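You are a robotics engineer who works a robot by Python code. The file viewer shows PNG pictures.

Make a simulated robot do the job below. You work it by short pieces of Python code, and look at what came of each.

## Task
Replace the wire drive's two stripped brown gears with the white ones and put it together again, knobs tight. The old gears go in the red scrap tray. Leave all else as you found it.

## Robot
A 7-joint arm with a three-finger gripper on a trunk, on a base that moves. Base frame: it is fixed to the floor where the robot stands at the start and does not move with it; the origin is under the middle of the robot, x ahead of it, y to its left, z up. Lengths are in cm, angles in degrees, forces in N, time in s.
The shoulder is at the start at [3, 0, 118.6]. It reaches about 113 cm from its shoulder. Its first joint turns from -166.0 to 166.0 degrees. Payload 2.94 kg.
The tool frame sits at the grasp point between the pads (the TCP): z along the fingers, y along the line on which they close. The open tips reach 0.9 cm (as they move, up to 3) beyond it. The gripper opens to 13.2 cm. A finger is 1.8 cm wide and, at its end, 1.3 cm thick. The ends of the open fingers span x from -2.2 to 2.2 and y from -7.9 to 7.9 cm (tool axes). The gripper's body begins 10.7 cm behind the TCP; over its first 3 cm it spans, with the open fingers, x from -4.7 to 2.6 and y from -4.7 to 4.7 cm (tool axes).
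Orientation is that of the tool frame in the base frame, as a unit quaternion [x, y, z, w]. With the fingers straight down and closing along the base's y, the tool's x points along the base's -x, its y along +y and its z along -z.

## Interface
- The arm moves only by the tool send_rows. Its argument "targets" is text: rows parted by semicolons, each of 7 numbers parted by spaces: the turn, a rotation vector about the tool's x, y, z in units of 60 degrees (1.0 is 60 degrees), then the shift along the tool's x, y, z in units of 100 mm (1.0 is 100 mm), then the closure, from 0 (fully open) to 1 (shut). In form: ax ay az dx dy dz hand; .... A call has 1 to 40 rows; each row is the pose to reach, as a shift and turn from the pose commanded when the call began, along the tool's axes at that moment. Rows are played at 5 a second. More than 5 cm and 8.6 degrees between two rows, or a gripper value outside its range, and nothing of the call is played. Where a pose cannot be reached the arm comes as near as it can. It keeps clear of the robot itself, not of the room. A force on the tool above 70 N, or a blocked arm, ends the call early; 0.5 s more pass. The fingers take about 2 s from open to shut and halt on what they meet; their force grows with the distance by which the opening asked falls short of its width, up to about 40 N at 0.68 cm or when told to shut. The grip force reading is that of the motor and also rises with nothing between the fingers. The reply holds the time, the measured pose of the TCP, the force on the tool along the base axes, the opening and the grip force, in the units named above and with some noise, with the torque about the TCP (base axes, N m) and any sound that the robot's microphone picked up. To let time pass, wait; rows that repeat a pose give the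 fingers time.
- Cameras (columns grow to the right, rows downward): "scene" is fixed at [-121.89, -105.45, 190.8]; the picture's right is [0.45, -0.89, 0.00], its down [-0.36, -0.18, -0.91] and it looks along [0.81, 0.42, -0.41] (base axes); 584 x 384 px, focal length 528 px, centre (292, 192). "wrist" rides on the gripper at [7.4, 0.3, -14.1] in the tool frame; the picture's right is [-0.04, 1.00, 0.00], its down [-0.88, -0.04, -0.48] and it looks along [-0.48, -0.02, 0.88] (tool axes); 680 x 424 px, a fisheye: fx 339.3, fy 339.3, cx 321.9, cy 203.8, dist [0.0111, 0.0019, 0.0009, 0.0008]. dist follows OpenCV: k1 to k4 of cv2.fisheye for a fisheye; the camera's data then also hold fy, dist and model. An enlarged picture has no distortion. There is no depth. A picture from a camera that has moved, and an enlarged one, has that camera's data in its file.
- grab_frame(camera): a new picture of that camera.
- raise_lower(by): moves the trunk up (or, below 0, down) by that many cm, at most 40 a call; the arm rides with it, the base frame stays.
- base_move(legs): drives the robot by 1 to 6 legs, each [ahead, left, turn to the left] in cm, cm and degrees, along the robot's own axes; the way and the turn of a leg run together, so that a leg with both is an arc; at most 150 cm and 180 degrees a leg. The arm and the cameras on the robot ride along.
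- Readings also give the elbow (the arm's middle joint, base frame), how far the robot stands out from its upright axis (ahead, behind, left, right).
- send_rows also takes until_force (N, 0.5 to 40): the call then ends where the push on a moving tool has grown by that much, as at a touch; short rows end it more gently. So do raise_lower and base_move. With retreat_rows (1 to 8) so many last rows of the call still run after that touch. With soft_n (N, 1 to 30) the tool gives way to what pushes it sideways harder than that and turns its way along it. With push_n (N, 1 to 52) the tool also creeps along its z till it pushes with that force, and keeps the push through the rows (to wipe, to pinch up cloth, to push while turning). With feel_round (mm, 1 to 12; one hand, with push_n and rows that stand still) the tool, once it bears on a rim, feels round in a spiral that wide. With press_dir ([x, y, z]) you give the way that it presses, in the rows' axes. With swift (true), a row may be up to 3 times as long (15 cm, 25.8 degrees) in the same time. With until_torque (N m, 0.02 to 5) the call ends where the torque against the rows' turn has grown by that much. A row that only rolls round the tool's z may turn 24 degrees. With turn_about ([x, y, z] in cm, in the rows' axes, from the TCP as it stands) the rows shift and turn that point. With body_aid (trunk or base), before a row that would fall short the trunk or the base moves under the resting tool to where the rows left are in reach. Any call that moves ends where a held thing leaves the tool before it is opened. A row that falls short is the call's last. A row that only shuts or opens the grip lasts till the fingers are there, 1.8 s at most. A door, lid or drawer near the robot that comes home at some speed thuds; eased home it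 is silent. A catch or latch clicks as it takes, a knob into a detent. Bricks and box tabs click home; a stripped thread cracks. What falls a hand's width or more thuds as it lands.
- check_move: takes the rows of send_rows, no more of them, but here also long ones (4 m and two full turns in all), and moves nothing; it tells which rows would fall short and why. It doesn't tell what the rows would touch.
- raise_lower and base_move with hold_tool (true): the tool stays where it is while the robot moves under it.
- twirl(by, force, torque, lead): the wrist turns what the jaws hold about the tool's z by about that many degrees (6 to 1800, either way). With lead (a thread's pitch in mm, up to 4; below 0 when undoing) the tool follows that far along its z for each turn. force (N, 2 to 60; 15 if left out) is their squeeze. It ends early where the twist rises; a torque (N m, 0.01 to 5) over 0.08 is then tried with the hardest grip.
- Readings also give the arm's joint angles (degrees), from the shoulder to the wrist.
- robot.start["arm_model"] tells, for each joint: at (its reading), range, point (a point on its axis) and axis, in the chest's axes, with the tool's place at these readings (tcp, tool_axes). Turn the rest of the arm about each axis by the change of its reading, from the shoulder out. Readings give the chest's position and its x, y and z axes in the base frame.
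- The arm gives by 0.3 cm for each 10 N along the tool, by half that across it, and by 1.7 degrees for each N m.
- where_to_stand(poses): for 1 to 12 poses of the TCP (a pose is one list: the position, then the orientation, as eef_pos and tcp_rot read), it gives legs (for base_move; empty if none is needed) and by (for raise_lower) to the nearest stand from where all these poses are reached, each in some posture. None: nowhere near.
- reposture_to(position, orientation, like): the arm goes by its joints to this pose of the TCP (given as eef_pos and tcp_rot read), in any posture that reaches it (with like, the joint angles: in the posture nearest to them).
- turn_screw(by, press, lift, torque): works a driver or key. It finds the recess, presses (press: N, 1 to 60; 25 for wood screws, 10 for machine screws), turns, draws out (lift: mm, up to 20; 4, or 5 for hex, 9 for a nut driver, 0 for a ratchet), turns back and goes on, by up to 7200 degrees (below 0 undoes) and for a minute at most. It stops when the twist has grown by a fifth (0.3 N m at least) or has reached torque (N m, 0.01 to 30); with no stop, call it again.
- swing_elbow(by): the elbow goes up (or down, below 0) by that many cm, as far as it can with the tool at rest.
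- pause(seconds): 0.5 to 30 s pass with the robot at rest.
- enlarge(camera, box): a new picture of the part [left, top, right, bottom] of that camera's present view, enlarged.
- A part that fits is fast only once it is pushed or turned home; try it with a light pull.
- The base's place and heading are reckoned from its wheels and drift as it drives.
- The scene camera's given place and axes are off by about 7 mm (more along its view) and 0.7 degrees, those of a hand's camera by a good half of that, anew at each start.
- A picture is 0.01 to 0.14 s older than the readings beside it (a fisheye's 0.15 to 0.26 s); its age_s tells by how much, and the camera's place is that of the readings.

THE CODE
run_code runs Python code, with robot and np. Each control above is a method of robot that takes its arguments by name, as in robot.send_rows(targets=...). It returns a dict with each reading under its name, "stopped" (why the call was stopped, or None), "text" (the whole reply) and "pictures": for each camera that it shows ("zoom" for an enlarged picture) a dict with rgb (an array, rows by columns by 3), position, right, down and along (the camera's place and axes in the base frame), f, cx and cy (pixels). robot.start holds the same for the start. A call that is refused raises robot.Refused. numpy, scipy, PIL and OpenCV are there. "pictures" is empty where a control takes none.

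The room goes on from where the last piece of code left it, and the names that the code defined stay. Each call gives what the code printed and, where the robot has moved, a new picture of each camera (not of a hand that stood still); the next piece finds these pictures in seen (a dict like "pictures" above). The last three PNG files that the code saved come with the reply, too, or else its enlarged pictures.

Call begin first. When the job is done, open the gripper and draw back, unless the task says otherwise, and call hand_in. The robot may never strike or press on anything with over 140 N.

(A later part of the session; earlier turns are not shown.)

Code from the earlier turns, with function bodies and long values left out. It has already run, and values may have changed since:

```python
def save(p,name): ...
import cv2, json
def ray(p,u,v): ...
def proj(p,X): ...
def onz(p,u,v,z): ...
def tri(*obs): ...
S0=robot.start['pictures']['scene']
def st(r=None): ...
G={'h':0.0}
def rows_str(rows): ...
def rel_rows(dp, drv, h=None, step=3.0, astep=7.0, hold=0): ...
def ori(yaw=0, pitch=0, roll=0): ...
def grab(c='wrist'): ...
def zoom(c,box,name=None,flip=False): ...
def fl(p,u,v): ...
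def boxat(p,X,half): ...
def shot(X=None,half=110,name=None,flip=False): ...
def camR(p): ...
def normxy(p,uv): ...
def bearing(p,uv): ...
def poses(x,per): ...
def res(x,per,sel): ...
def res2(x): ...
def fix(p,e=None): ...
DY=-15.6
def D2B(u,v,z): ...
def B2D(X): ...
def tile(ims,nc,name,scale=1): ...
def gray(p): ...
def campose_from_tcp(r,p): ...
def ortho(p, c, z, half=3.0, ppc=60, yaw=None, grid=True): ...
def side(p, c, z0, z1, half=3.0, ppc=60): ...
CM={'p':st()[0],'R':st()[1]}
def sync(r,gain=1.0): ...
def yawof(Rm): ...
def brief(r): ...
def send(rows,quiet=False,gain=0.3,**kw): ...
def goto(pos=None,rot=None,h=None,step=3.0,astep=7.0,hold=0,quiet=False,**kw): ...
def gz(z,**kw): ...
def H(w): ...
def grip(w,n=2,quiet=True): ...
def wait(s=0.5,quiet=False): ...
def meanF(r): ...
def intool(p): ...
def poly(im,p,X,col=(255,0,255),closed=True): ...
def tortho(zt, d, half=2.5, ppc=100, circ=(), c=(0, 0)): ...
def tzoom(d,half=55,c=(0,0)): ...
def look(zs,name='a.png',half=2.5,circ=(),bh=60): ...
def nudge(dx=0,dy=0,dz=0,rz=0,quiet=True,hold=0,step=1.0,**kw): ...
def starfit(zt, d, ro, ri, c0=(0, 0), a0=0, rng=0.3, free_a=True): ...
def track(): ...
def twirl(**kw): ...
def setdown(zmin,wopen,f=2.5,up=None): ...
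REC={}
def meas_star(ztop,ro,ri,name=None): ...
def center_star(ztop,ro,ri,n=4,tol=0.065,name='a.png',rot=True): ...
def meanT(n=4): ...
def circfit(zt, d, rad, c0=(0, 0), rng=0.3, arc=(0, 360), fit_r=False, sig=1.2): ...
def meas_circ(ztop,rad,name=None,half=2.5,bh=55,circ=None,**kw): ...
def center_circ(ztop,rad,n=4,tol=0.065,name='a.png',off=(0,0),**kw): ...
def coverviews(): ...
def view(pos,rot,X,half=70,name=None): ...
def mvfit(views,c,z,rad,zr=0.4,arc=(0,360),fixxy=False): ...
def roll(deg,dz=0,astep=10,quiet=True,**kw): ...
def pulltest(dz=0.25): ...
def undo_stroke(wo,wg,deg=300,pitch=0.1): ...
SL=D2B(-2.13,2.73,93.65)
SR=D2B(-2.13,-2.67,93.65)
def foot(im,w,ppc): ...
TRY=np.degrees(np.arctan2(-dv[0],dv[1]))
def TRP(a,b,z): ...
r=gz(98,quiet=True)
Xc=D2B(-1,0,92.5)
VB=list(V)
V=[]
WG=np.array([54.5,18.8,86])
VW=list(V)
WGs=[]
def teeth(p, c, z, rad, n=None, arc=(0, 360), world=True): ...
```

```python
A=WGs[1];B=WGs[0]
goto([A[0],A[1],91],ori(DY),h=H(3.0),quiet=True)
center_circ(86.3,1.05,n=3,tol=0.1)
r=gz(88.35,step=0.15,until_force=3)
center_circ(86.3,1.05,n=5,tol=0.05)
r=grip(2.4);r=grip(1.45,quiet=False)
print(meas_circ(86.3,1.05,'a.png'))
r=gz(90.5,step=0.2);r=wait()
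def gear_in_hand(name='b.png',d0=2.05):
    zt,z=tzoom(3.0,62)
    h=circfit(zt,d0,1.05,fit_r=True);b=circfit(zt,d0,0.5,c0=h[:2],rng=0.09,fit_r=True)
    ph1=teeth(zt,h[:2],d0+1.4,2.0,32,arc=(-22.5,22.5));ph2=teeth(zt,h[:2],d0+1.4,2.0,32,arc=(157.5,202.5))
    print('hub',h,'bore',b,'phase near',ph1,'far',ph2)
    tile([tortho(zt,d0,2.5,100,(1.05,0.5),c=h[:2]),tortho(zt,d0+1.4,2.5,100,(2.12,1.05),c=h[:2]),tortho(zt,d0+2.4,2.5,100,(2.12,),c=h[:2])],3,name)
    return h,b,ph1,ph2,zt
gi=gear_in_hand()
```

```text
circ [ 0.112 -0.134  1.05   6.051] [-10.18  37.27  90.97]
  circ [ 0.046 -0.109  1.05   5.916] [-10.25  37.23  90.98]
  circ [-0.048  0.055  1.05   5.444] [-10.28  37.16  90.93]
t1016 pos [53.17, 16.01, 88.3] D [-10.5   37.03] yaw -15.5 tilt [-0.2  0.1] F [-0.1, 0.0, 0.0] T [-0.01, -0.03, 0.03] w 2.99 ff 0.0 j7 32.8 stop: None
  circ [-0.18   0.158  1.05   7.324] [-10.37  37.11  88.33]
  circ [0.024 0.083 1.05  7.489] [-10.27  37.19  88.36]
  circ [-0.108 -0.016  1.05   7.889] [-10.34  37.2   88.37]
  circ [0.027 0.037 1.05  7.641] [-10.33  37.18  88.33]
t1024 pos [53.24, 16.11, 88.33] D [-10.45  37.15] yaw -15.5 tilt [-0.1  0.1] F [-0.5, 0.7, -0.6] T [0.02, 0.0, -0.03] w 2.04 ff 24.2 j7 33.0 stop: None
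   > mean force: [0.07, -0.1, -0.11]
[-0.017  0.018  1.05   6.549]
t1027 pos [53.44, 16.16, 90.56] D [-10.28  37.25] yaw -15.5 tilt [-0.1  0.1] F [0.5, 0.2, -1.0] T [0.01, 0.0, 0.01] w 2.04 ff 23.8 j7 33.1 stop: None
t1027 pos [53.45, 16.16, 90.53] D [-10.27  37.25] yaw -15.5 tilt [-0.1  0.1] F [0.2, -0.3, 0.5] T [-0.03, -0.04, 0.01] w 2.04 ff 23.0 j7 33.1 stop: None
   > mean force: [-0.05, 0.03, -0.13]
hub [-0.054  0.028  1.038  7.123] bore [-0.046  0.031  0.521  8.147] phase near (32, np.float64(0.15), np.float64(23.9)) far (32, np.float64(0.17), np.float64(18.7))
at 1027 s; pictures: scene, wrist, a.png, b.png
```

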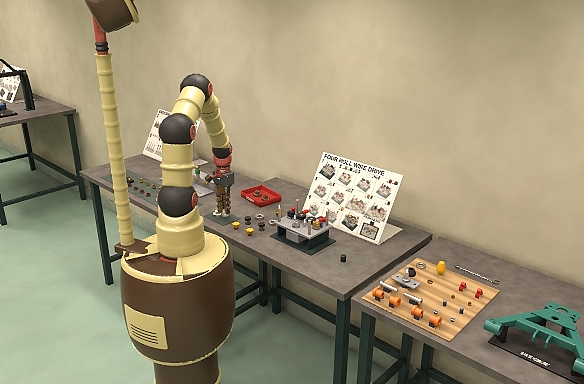

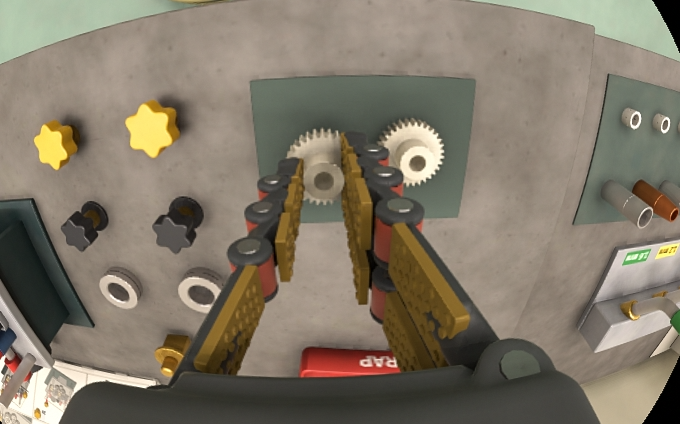

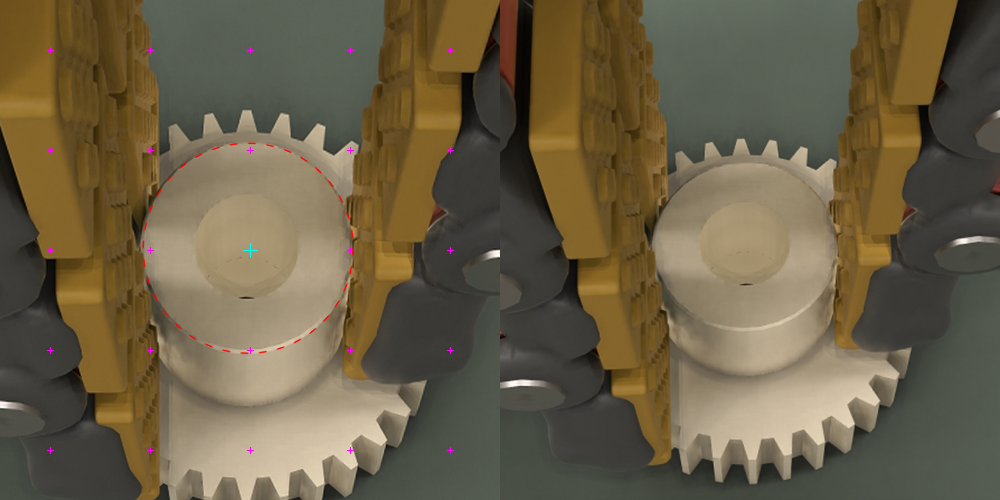

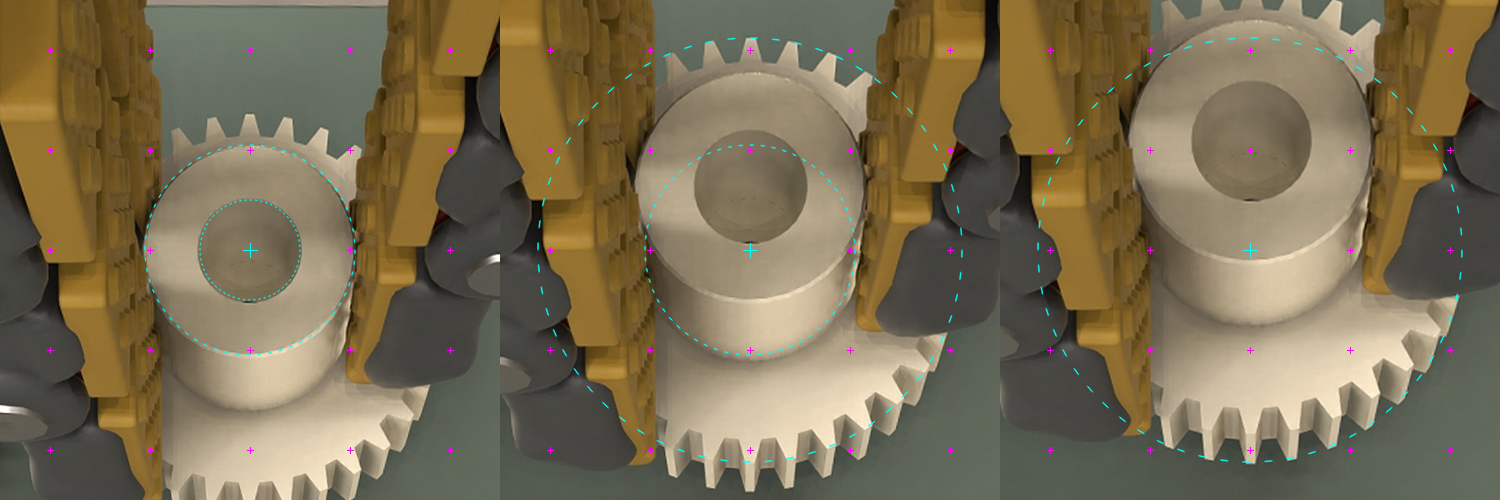

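```python
FD={'studL':D2B(-2.11,2.71,94.95),'studR':D2B(-2.11,-2.66,94.95),'pin':D2B(-4.33,0.03,93.8),'rollL':D2B(2.0,2.7,93.75),'rollR':D2B(2.0,-2.66,93.75),'pinL':D2B(-0.09,0.71,92.33),'pinR':D2B(-0.08,-0.67,92.33)}
FR={'studL':0.19,'studR':0.19,'pin':0.87,'rollL':1.95,'rollR':1.95}
def locate(names,name=None,settle=True):
    # TCP position in the base frame from fiducial circles seen by the hand camera
    if settle:
        r=wait(0.5,True)
        if np.linalg.norm(meanF(r))<2: sync(r,0.2)
    out=[];ims=[]
    for k in names:
        t=CM['R'].inv().apply(FD[k]-CM['p'])
        zt,z=tzoom(t[2],int(18+FR[k]*20),t[:2]);f=circfit(zt,t[2],FR[k],c0=t[:2],rng=0.27)
        out.append(FD[k]-CM['R'].apply([f[0],f[1],t[2]]))
        ims.append(tortho(zt,t[2],FR[k]+0.6,int(200/(FR[k]+0.6)),(FR[k],),c=f[:2]))
        print('   ',k,B2D(out[-1]).round(2),f[3])
    if name: tile(ims,len(ims),name)
    return np.mean(out,0)
def aim(target,hand,names,n=3,tol=0.06,name='a.png'):
    # bring the tool point 'hand' (x,y,d) over target (base xy)
    for k in range(n):
        p=locate(names,name);e=np.r_[target[:2]-(p+CM['R'].apply(hand))[:2],0]
        print('  aim error',e[:2].round(3),'cmd',B2D(CM['p']).round(2))
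        if np.linalg.norm(e)<tol: break
        if k<n-1:
            t=CM['R'].inv().apply(e);nudge(t[0]*0.8,t[1]*0.8)
    return e
gz(108,quiet=True)
goto(np.r_[SL[:2],108],ori(18.5),quiet=True)
goto(D2B(-2.22,2.7,100.2),ori(18.5),until_force=4,step=1.0)
gi=gear_in_hand()
hand=np.r_[gi[1][:2],4.45]
aim(FD['studL'],hand,['pin','studR'])
```

```text
t1036 pos [51.91, -19.3, 100.21] D [-2.21  2.68] yaw 18.3 tilt [0.5 0.1] F [0.3, 0.3, 0.2] T [-0.01, 0.01, -0.02] w 2.04 ff 24.3 j7 -40.3 stop: None
hub [-0.027  0.039  1.053  7.024] bore [-0.053  0.032  0.52   8.101] phase near (32, np.float64(-0.42), np.float64(14.6)) far (32, np.float64(0.19), np.float64(25.9))
    pin [ -2.08   2.78 100.2 ] 10.87
    studR [ -2.05   2.75 100.2 ] 12.555
  aim error [-0.112 -0.093] cmd [ -2.21   2.7  100.2 ]
    pin [ -2.23   2.66 100.18] 10.435
    studR [ -2.18   2.64 100.18] 12.301
  aim error [ 0.049 -0.019] cmd [ -2.25   2.57 100.18]
at 1037 s; pictures: scene, wrist, b.png, a.png
```

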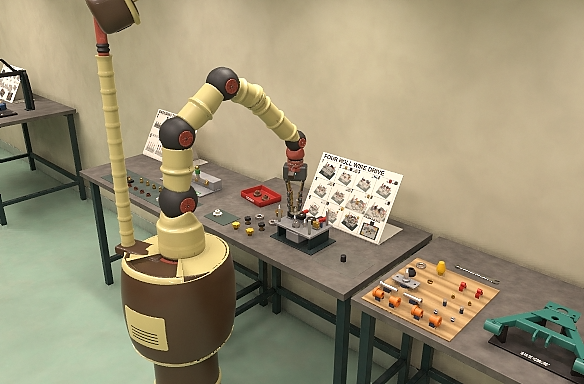

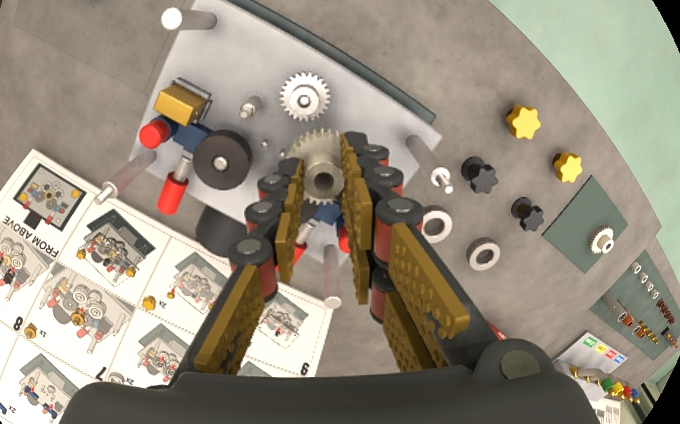

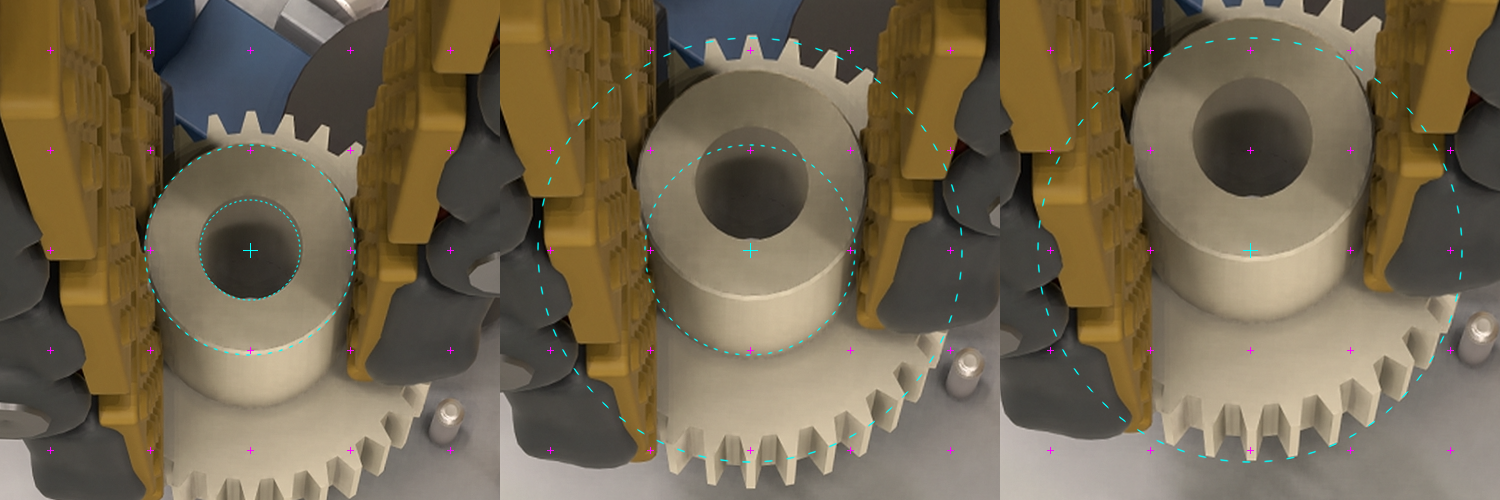

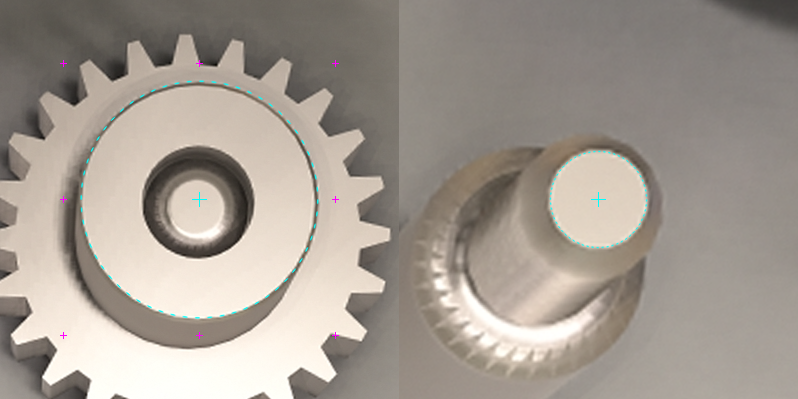

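```python
def descend(zend,step=0.15,fmax=3.5,lat=True,show=True,latmin=1.2):
    while CM['p'][2]>zend+0.02:
        dz=min(step,CM['p'][2]-zend)
        r=send([[0,0,0,0,0,dz/10,G['h']]]*4,quiet=True,gain=0.1);F=meanF(r)
        if show: print('  z',CM['p'][2].round(2),r['eef_pos'][2],F,r['torque'],r['grip_width'])
        if r['stopped']: return 'stop'
        if lat and np.hypot(*F[:2])>latmin:
            t=CM['R'].inv().apply([F[0],F[1],0]);t=t/np.linalg.norm(t)*min(0.06,np.linalg.norm(t)/50)
            r=send([[0,0,0,t[0]/10,t[1]/10,0,G['h']]]*4,quiet=True,gain=0);F=meanF(r)
            if show: print('     eased',F)
        if F[2]>fmax: return 'force'
    return 'ok'
r=gz(98.6,step=0.15,until_force=3)
aim(FD['studL'],hand,['pin','studR'],n=2)
print(descend(97.05))
zt,z=tzoom(4.2,55,(1.6,-0.4))
tile([tortho(zt,CM['p'][2]-92.3,2,150,c=(2,-0.5)),tortho(zt,4.45,2,150,c=(2,-0.5))],2,'b.png')
```

```text
t1040 pos [51.75, -19.27, 98.51] D [-2.38  2.67] yaw 18.3 tilt [0.3 0.1] F [0.1, -0.6, -0.1] T [0.02, 0.01, -0.03] w 2.04 ff 24.0 j7 -40.3 stop: None
    pin [-2.31  2.71 98.57] 10.275
    studR [-2.27  2.68 98.57] 11.738
  aim error [ 0.111 -0.083] cmd [-2.31  2.61 98.57]
    pin [-2.18  2.68 98.58] 10.342
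    studR [-2.13  2.65 98.58] 11.41
  aim error [-0.013 -0.022] cmd [-2.26  2.65 98.58]
  z 98.44 98.54 [-0.03  0.17 -0.06] [-0.04, -0.04, -0.01] 2.04
  z 98.28 98.19 [ 0.18 -0.15 -0.27] [-0.02, 0.03, 0.01] 2.04
  z 98.13 98.17 [-0.18  0.04 -0.22] [-0.01, 0.01, 0.0] 2.04
  z 97.99 98.06 [-0.15 -0.14  0.11] [-0.02, 0.01, 0.0] 2.04
  z 97.84 97.84 [ 0.24  0.14 -0.13] [0.01, 0.01, 0.0] 2.04
  z 97.69 97.72 [0.1  0.59 1.88] [0.03, 0.01, -0.02] 2.04
  z 97.53 97.42 [0.45 1.11 0.39] [0.0, -0.03, 0.01] 2.04
  z 97.38 97.38 [0.14 2.57 0.31] [0.11, 0.02, -0.02] 2.04
     eased [0.65 1.02 0.12]
  z 97.23 97.26 [0.57 0.31 0.14] [0.07, -0.04, 0.0] 2.04
  z 97.08 97.03 [1.04 0.33 0.15] [0.02, -0.06, -0.02] 2.04
  z 97.05 97.04 [ 1.17 -0.08 -0.28] [0.02, -0.06, -0.01] 2.04
ok
at 1052 s; pictures: scene, wrist, a.png, b.png
```

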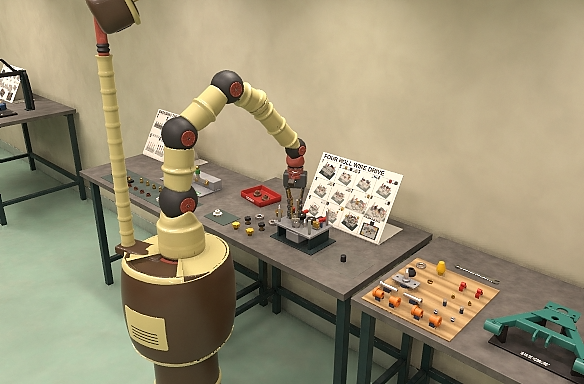

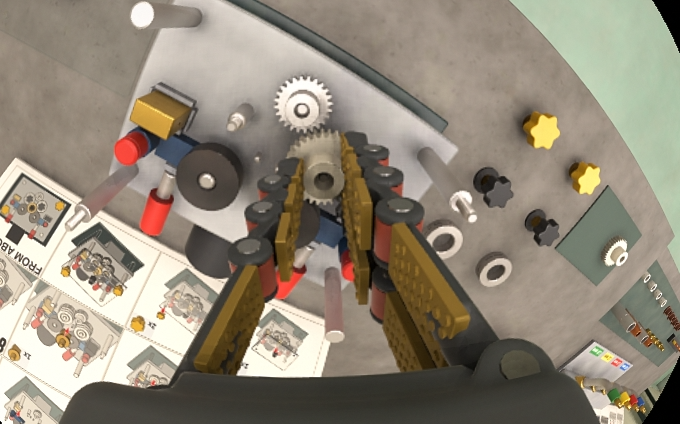

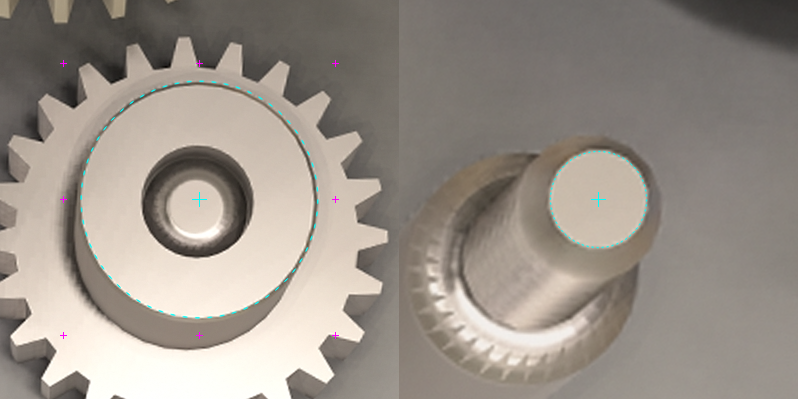

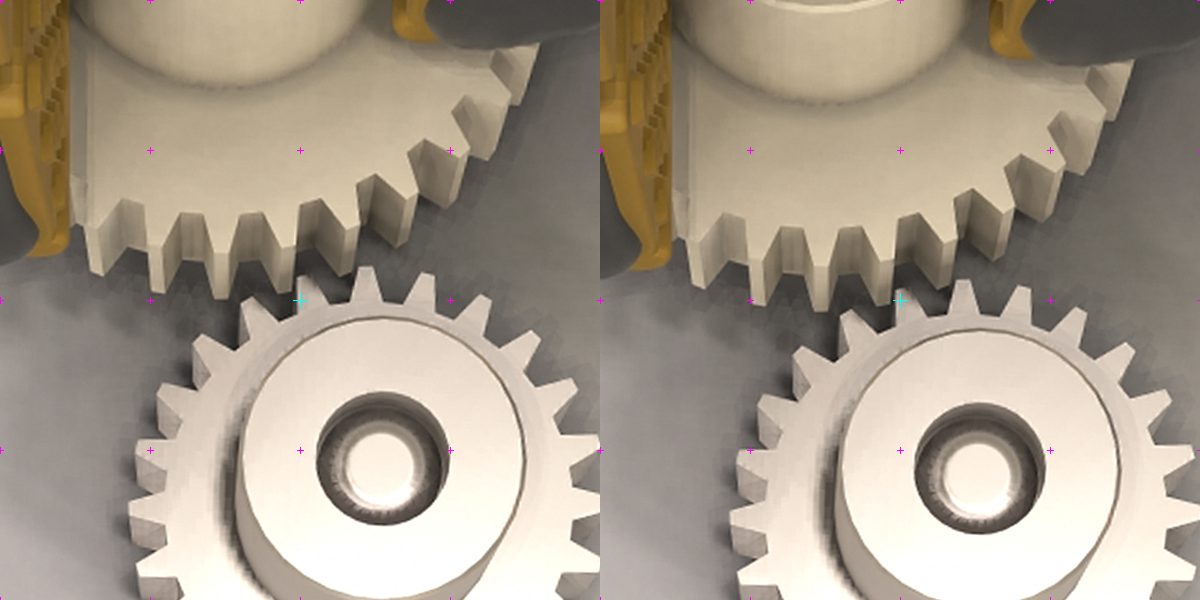

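```python
print(descend(95.45,step=0.13,fmax=3))
zt,z=tzoom(3,62,(0.8,-0.2))
tile([tortho(zt,3.45,2.5,120,c=(1,-0.3)),cv2.resize(z['rgb'][::-1,::-1].astype(np.uint8),(600,600))],2,'b.png')
u,v=proj(S0,D2B(-1,0,93))[0];zoom('scene',[u-24,v-16,u+24,v+16],'c.png')
```

```text
z 96.92 96.89 [1.1  0.2  0.53] [-0.02, -0.06, 0.02] 2.04
  z 96.8 96.88 [1.38 0.29 0.09] [-0.04, -0.04, -0.01] 2.04
     eased [ 1.53 -0.09  0.26]
  z 96.69 96.9 [1.34 0.16 0.23] [0.01, -0.04, 0.02] 2.04
     eased [1.56 0.25 0.2 ]
  z 96.57 96.7 [1.68 0.18 0.55] [-0.01, -0.07, 0.03] 2.04
     eased [1.82 0.2  0.67]
  z 96.45 96.47 [1.63 0.22 0.71] [0.01, -0.05, 0.01] 2.04
     eased [-0.28 -0.88 -0.26]
  z 96.32 96.42 [-2.29 -0.87  0.97] [-0.03, 0.06, 0.0] 2.04
     eased [-0.52 -0.11 -0.13]
  z 96.2 96.32 [-0.22 -0.06 -0.23] [-0.01, 0.0, 0.0] 2.04
  z 96.06 95.99 [0.78 0.33 0.37] [0.0, -0.05, 0.0] 2.04
  z 95.93 95.91 [1.33 0.45 0.15] [-0.01, -0.04, -0.01] 2.04
     eased [ 1.51 -0.06 -0.33]
  z 95.8 95.77 [1.47 0.16 0.3 ] [0.02, -0.06, -0.02] 2.04
     eased [1.52 0.38 0.03]
  z 95.67 95.68 [-0.06 -0.36 -0.15] [0.01, 0.01, 0.06] 2.04
  z 95.55 95.64 [-1.51 -1.44  0.24] [0.0, 0.05, 0.03] 2.04
     eased [-0.34 -0.25  0.06]
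  z 95.47 95.63 [-0.5   1.34  2.68] [0.05, 0.06, -0.01] 2.04
     eased [0.08 0.26 1.44]
ok
at 1072 s; pictures: scene, wrist, b.png, c.png
```

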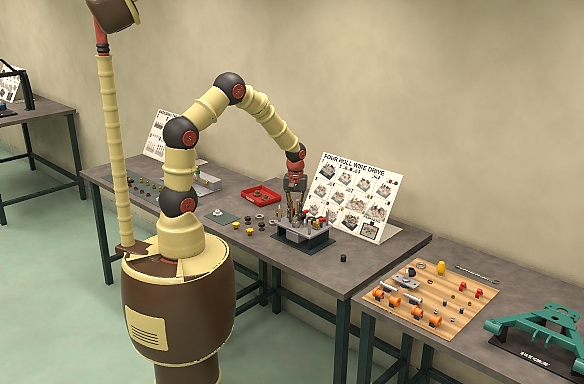

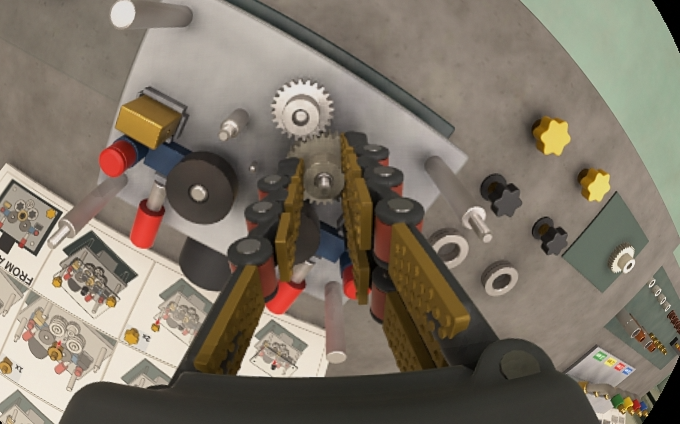

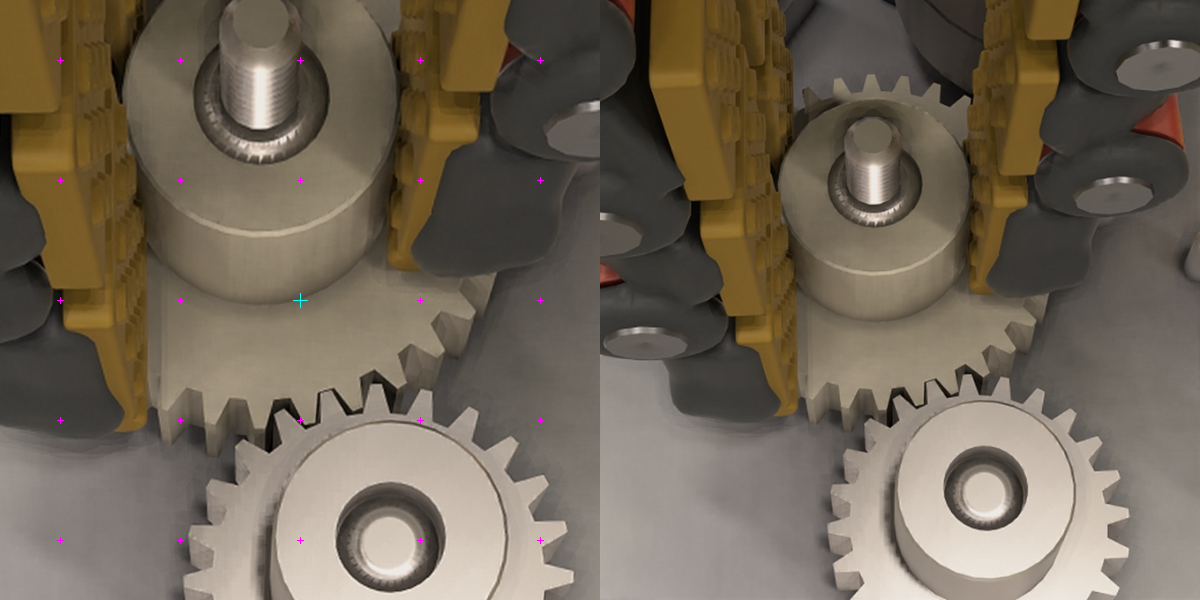

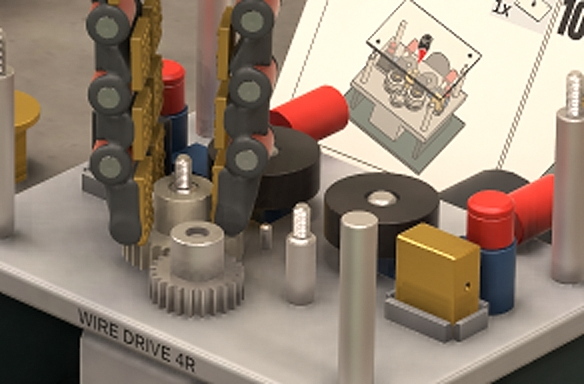

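```python
r=nudge(dz=0.12,hold=3,quiet=False)
r=nudge(dz=-0.15,hold=1)
r=grip(2.9,quiet=False)
print(meas_circ(93.62,1.05,'a.png'))
gz(99,step=0.5,quiet=True);gz(104,quiet=True);grip(9)
V=[]
z=view(D2B(3.5,0,103),ori(DY),D2B(-2,0,92.5),60,'b.png')
f=mvfit([z],FD['pin'],93.8,0.87,zr=0);print(f)
pc=onz(z,*proj(z,D2B(*f[0]))[0],93.8)
PH=teeth(z,pc,92.3,1.5,24);print(B2D(pc),PH)
```

```text
t1073 pos [51.88, -19.37, 95.63] D [-2.22  2.61] yaw 18.3 tilt [0.3 0.2] F [1.1, 0.1, 4.3] T [0.08, 0.05, -0.02] w 2.04 ff 24.0 j7 -40.4 stop: None
   > mean force: [0.5, 0.26, 3.95]
t1074 pos [51.92, -19.38, 95.45] D [-2.18  2.61] yaw 18.6 tilt [0.2 0. ] F [-0.7, -0.6, 0.7] T [-0.01, 0.0, 0.04] w 2.9 ff 0.0 j7 -40.8 stop: None
   > mean force: [0.24, 0.23, 0.9]
[0.002 0.015 1.05  7.292]
(array([-4.28,  0.12, 93.83]), np.float64(0.88), np.float64(9.3))
[-4.28118857  0.11975271 93.8       ] (24, np.float64(3.83), np.float64(35.7))
at 1081 s; pictures: scene, wrist, a.png, b.png
```

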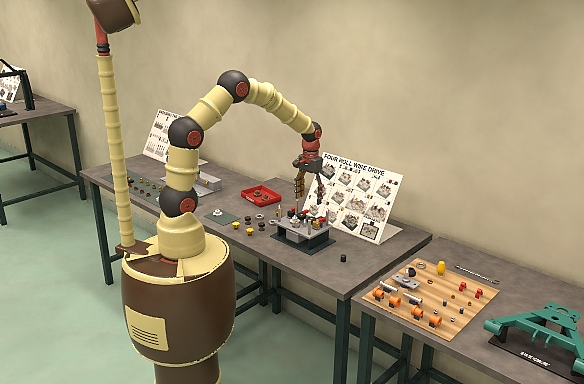

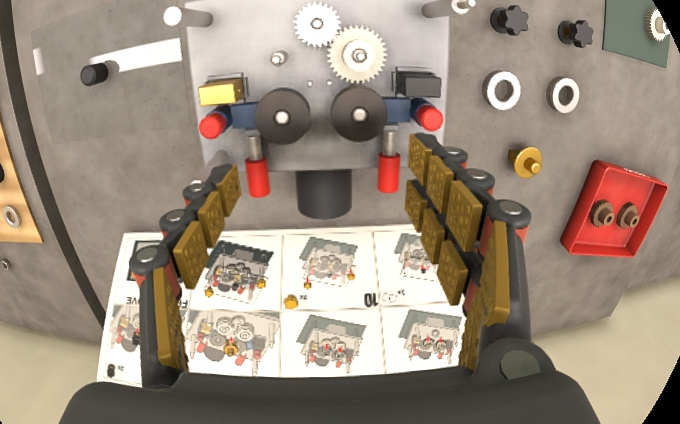

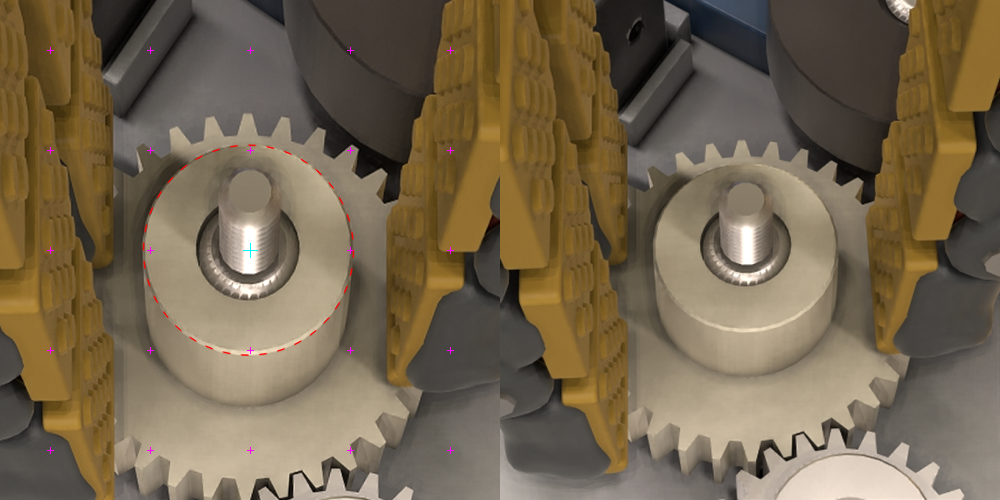

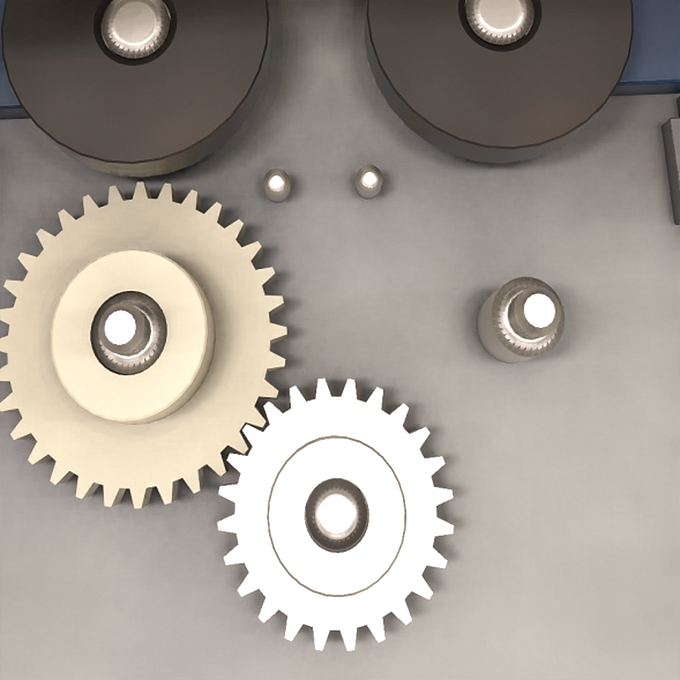

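```python
gz(108,quiet=True)
goto([B[0]-0.1,B[1],108],ori(DY),h=H(3.0),quiet=True)
gz(91,quiet=True)
center_circ(86.3,1.05,n=3,tol=0.1)
r=gz(88.35,step=0.15,until_force=3)
center_circ(86.3,1.05,n=6,tol=0.05,off=(0.02,0))
r=grip(2.4);r=grip(1.45,quiet=False)
print(meas_circ(86.3,1.05,'a.png'))
r=gz(90.5,step=0.2);r=wait()
gi=gear_in_hand()
```

```text
circ [-0.122  0.06   1.05   5.537] [-10.24  42.67  91.02]
  circ [0.051 0.035 1.05  5.624] [-10.11  42.72  90.94]
t1094 pos [55.02, 21.4, 88.39] D [-10.16  42.72] yaw -15.7 tilt [-0.1 -0.2] F [0.5, 0.0, 0.8] T [0.0, -0.01, 0.01] w 3.02 ff 0.1 j7 38.1 stop: None
  circ [-0.013 -0.047  1.05   7.191] [-10.13  42.72  88.37]
  circ [ 0.063 -0.021  1.05   7.567] [-10.11  42.69  88.39]
t1098 pos [55.1, 21.39, 88.3] D [-10.08  42.73] yaw -15.6 tilt [ 0.1 -0.2] F [-0.9, -0.3, 1.1] T [-0.03, 0.01, 0.01] w 2.1 ff 29.7 j7 38.2 stop: None
   > mean force: [-0.15, -0.13, 0.06]
[0.09  0.022 1.05  6.932]
t1101 pos [55.15, 21.4, 90.47] D [-10.04  42.76] yaw -15.6 tilt [-0.  -0.2] F [-0.5, 0.1, 0.2] T [-0.01, 0.02, 0.0] w 2.1 ff 29.9 j7 38.2 stop: None
t1101 pos [55.15, 21.41, 90.47] D [-10.04  42.77] yaw -15.6 tilt [ 0.1 -0.2] F [-0.1, 0.2, -0.6] T [0.03, 0.0, 0.01] w 2.1 ff 29.6 j7 38.2 stop: None
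   > mean force: [0.16, 0.04, -0.06]
hub [0.084 0.02  1.049 6.447] bore [0.066 0.028 0.52  7.792] phase near (32, np.float64(3.62), np.float64(24.4)) far (32, np.float64(3.07), np.float64(17.3))
at 1101 s; pictures: scene, wrist, a.png, b.png
```

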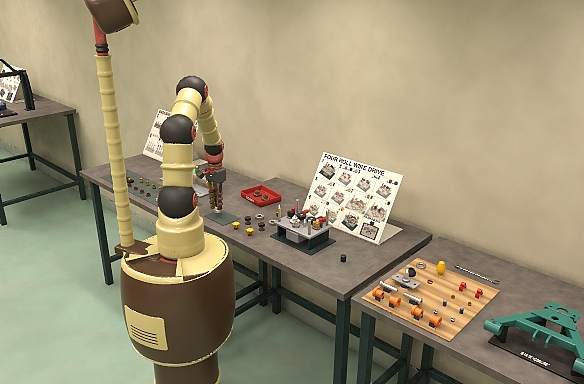

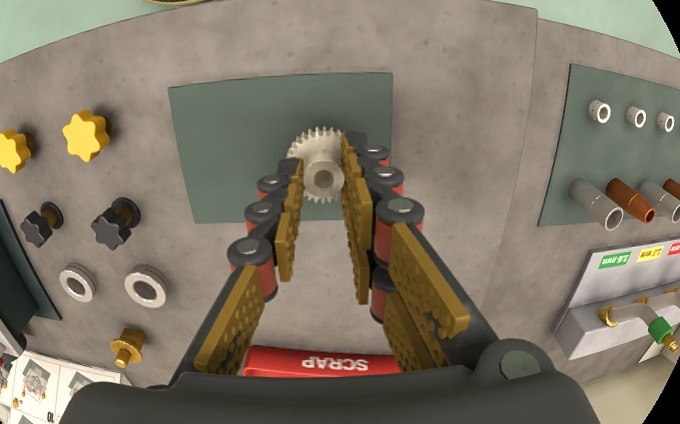

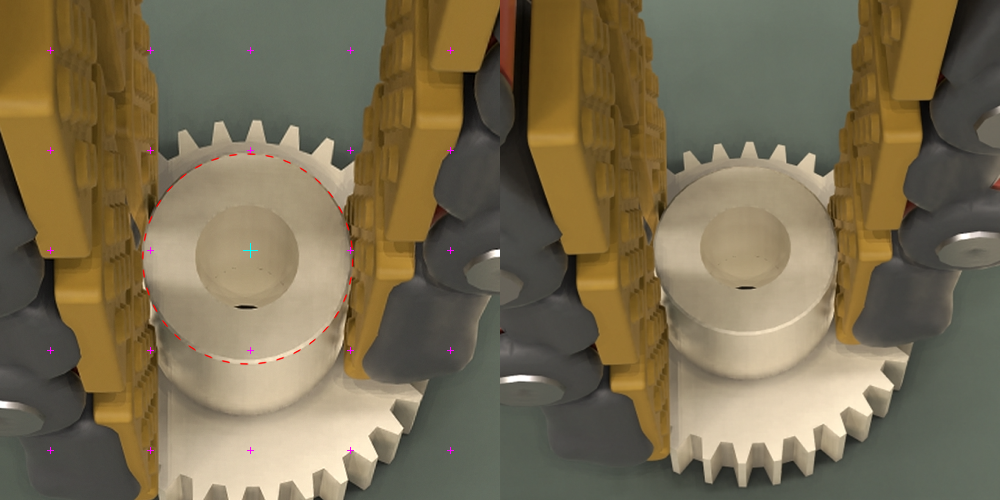

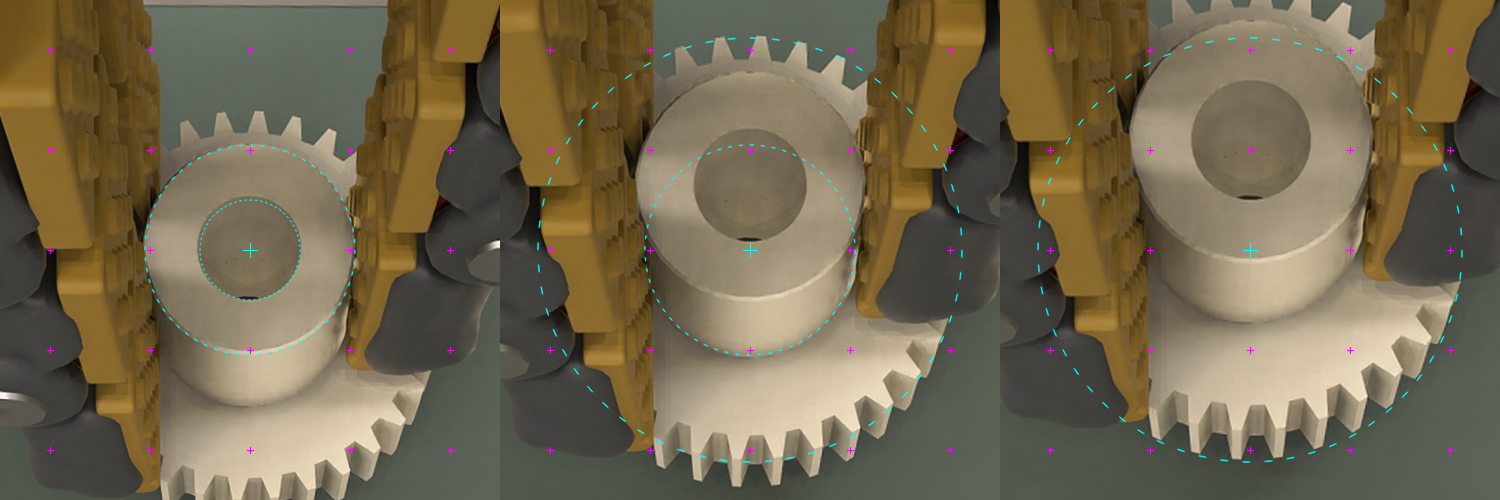

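```python
FR.update(pinL=0.1,pinR=0.1)
gz(108,quiet=True)
goto(D2B(-2,10,108),ori(60),quiet=True)
goto(np.r_[SR[:2],108],ori(126.45),quiet=True)
goto(D2B(-2.22,-2.65,100.2),ori(126.45),until_force=4,step=1.0)
gi=gear_in_hand()
hand=np.r_[gi[1][:2],4.45]
aim(FD['studR'],hand,['rollR','pinR','pinL'])
```

```text
t1114 pos [50.54, -24.53, 100.39] D [-2.13 -2.72] yaw 126.5 tilt [ 0.1 -0.1] F [0.4, 0.2, 0.0] T [0.02, -0.01, 0.02] w 2.1 ff 29.0 j7 -154.1 stop: None
hub [0.059 0.028 1.031 6.774] bore [ 0.057  0.03   0.517 10.609] phase near (32, np.float64(3.38), np.float64(18.3)) far (32, np.float64(-4.05), np.float64(7.7))
    rollR [ -2.12  -2.65 100.28] 8.705
    pinR [ -2.11  -2.65 100.28] 11.085
    pinL [ -2.12  -2.65 100.28] 10.822
  aim error [-0.006  0.051] cmd [ -2.18  -2.68 100.28]
at 1114 s; pictures: scene, wrist, b.png, a.png
```

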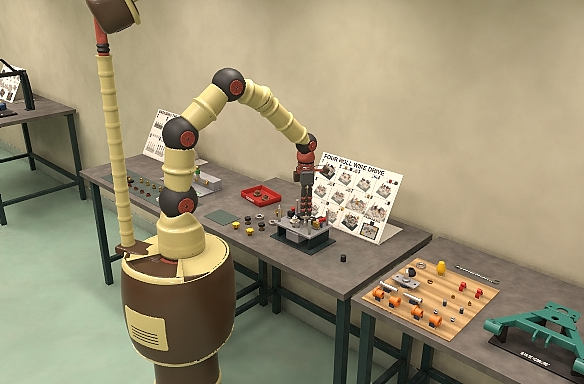

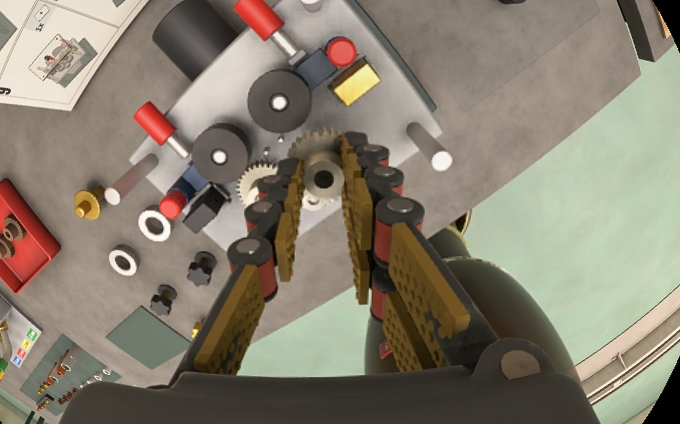

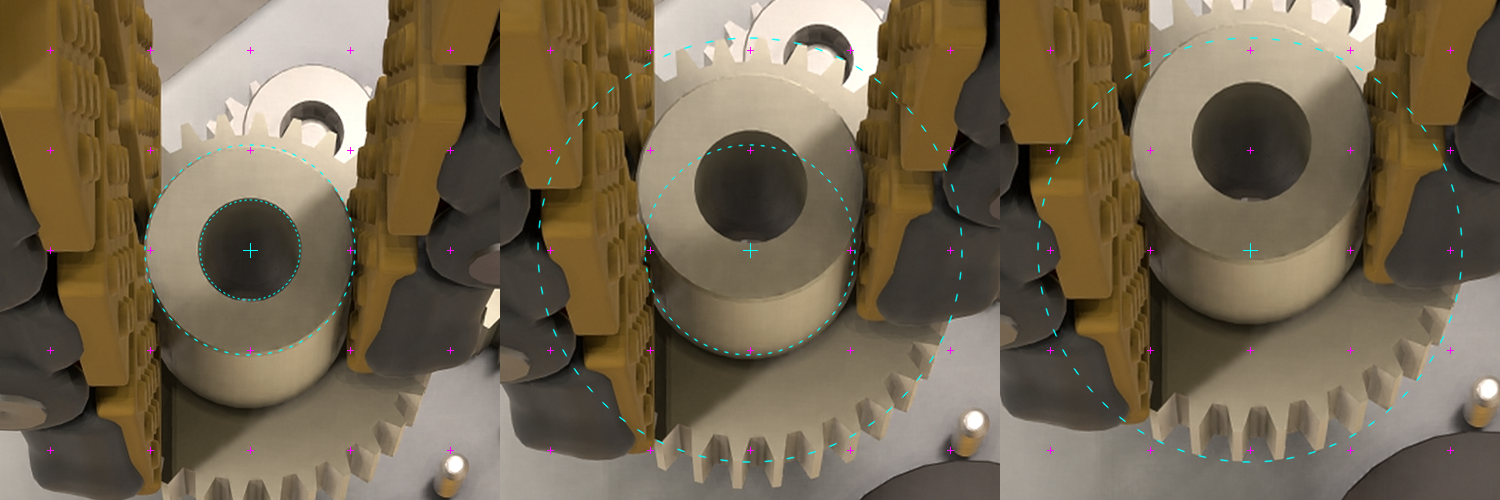

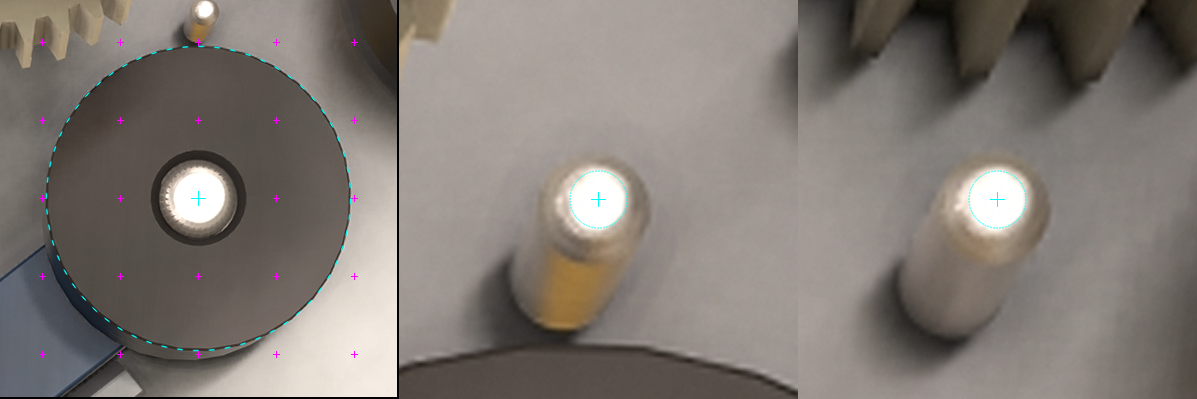

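```python
r=gz(98.6,step=0.15,until_force=3)
assert not r['stopped']
aim(FD['studR'],hand,['rollR','pinR'],n=3)
s_=descend(95.4,step=0.14,fmax=3.2,latmin=1.8);print(s_)
zt,z=tzoom(3,62,(-0.5,-0.2))
tile([tortho(zt,3.45,2.5,120,c=(-0.8,-0.3)),cv2.resize(z['rgb'][::-1,::-1].astype(np.uint8),(600,600))],2,'b.png')
u,v=proj(S0,D2B(-1,0,93))[0];zoom('scene',[u-24,v-16,u+24,v+16],'c.png')
```

```text
t1117 pos [50.59, -24.46, 98.64] D [-2.1  -2.64] yaw 126.5 tilt [0.1 0.1] F [-0.2, 0.1, 0.6] T [-0.01, 0.0, 0.01] w 2.1 ff 29.6 j7 -154.0 stop: None
    rollR [-2.07 -2.59 98.62] 8.684
    pinR [-2.07 -2.59 98.62] 12.341
  aim error [-0.069  0.002] cmd [-2.14 -2.66 98.62]
    rollR [-2.14 -2.65 98.62] 8.603
    pinR [-2.14 -2.64 98.62] 12.299
  aim error [0.011 0.041] cmd [-2.16 -2.7  98.62]
  z 98.47 98.39 [ 0.29 -0.25 -0.58] [-0.01, 0.01, -0.02] 2.1
  z 98.33 98.37 [ 0.07 -0.21 -0.54] [0.01, -0.01, 0.0] 2.1
  z 98.19 98.15 [ 0.23 -0.13 -0.48] [-0.01, 0.03, 0.02] 2.1
  z 98.03 97.87 [-0.13  0.03 -0.03] [-0.01, -0.01, 0.01] 2.1
  z 97.88 97.83 [-0.48  0.14  0.12] [0.01, 0.03, -0.01] 2.1
  z 97.74 97.81 [-0.76  1.09  3.39] [0.06, 0.1, 0.0] 2.1
force
at 1124 s; pictures: scene, wrist, a.png, b.png, c.png
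```

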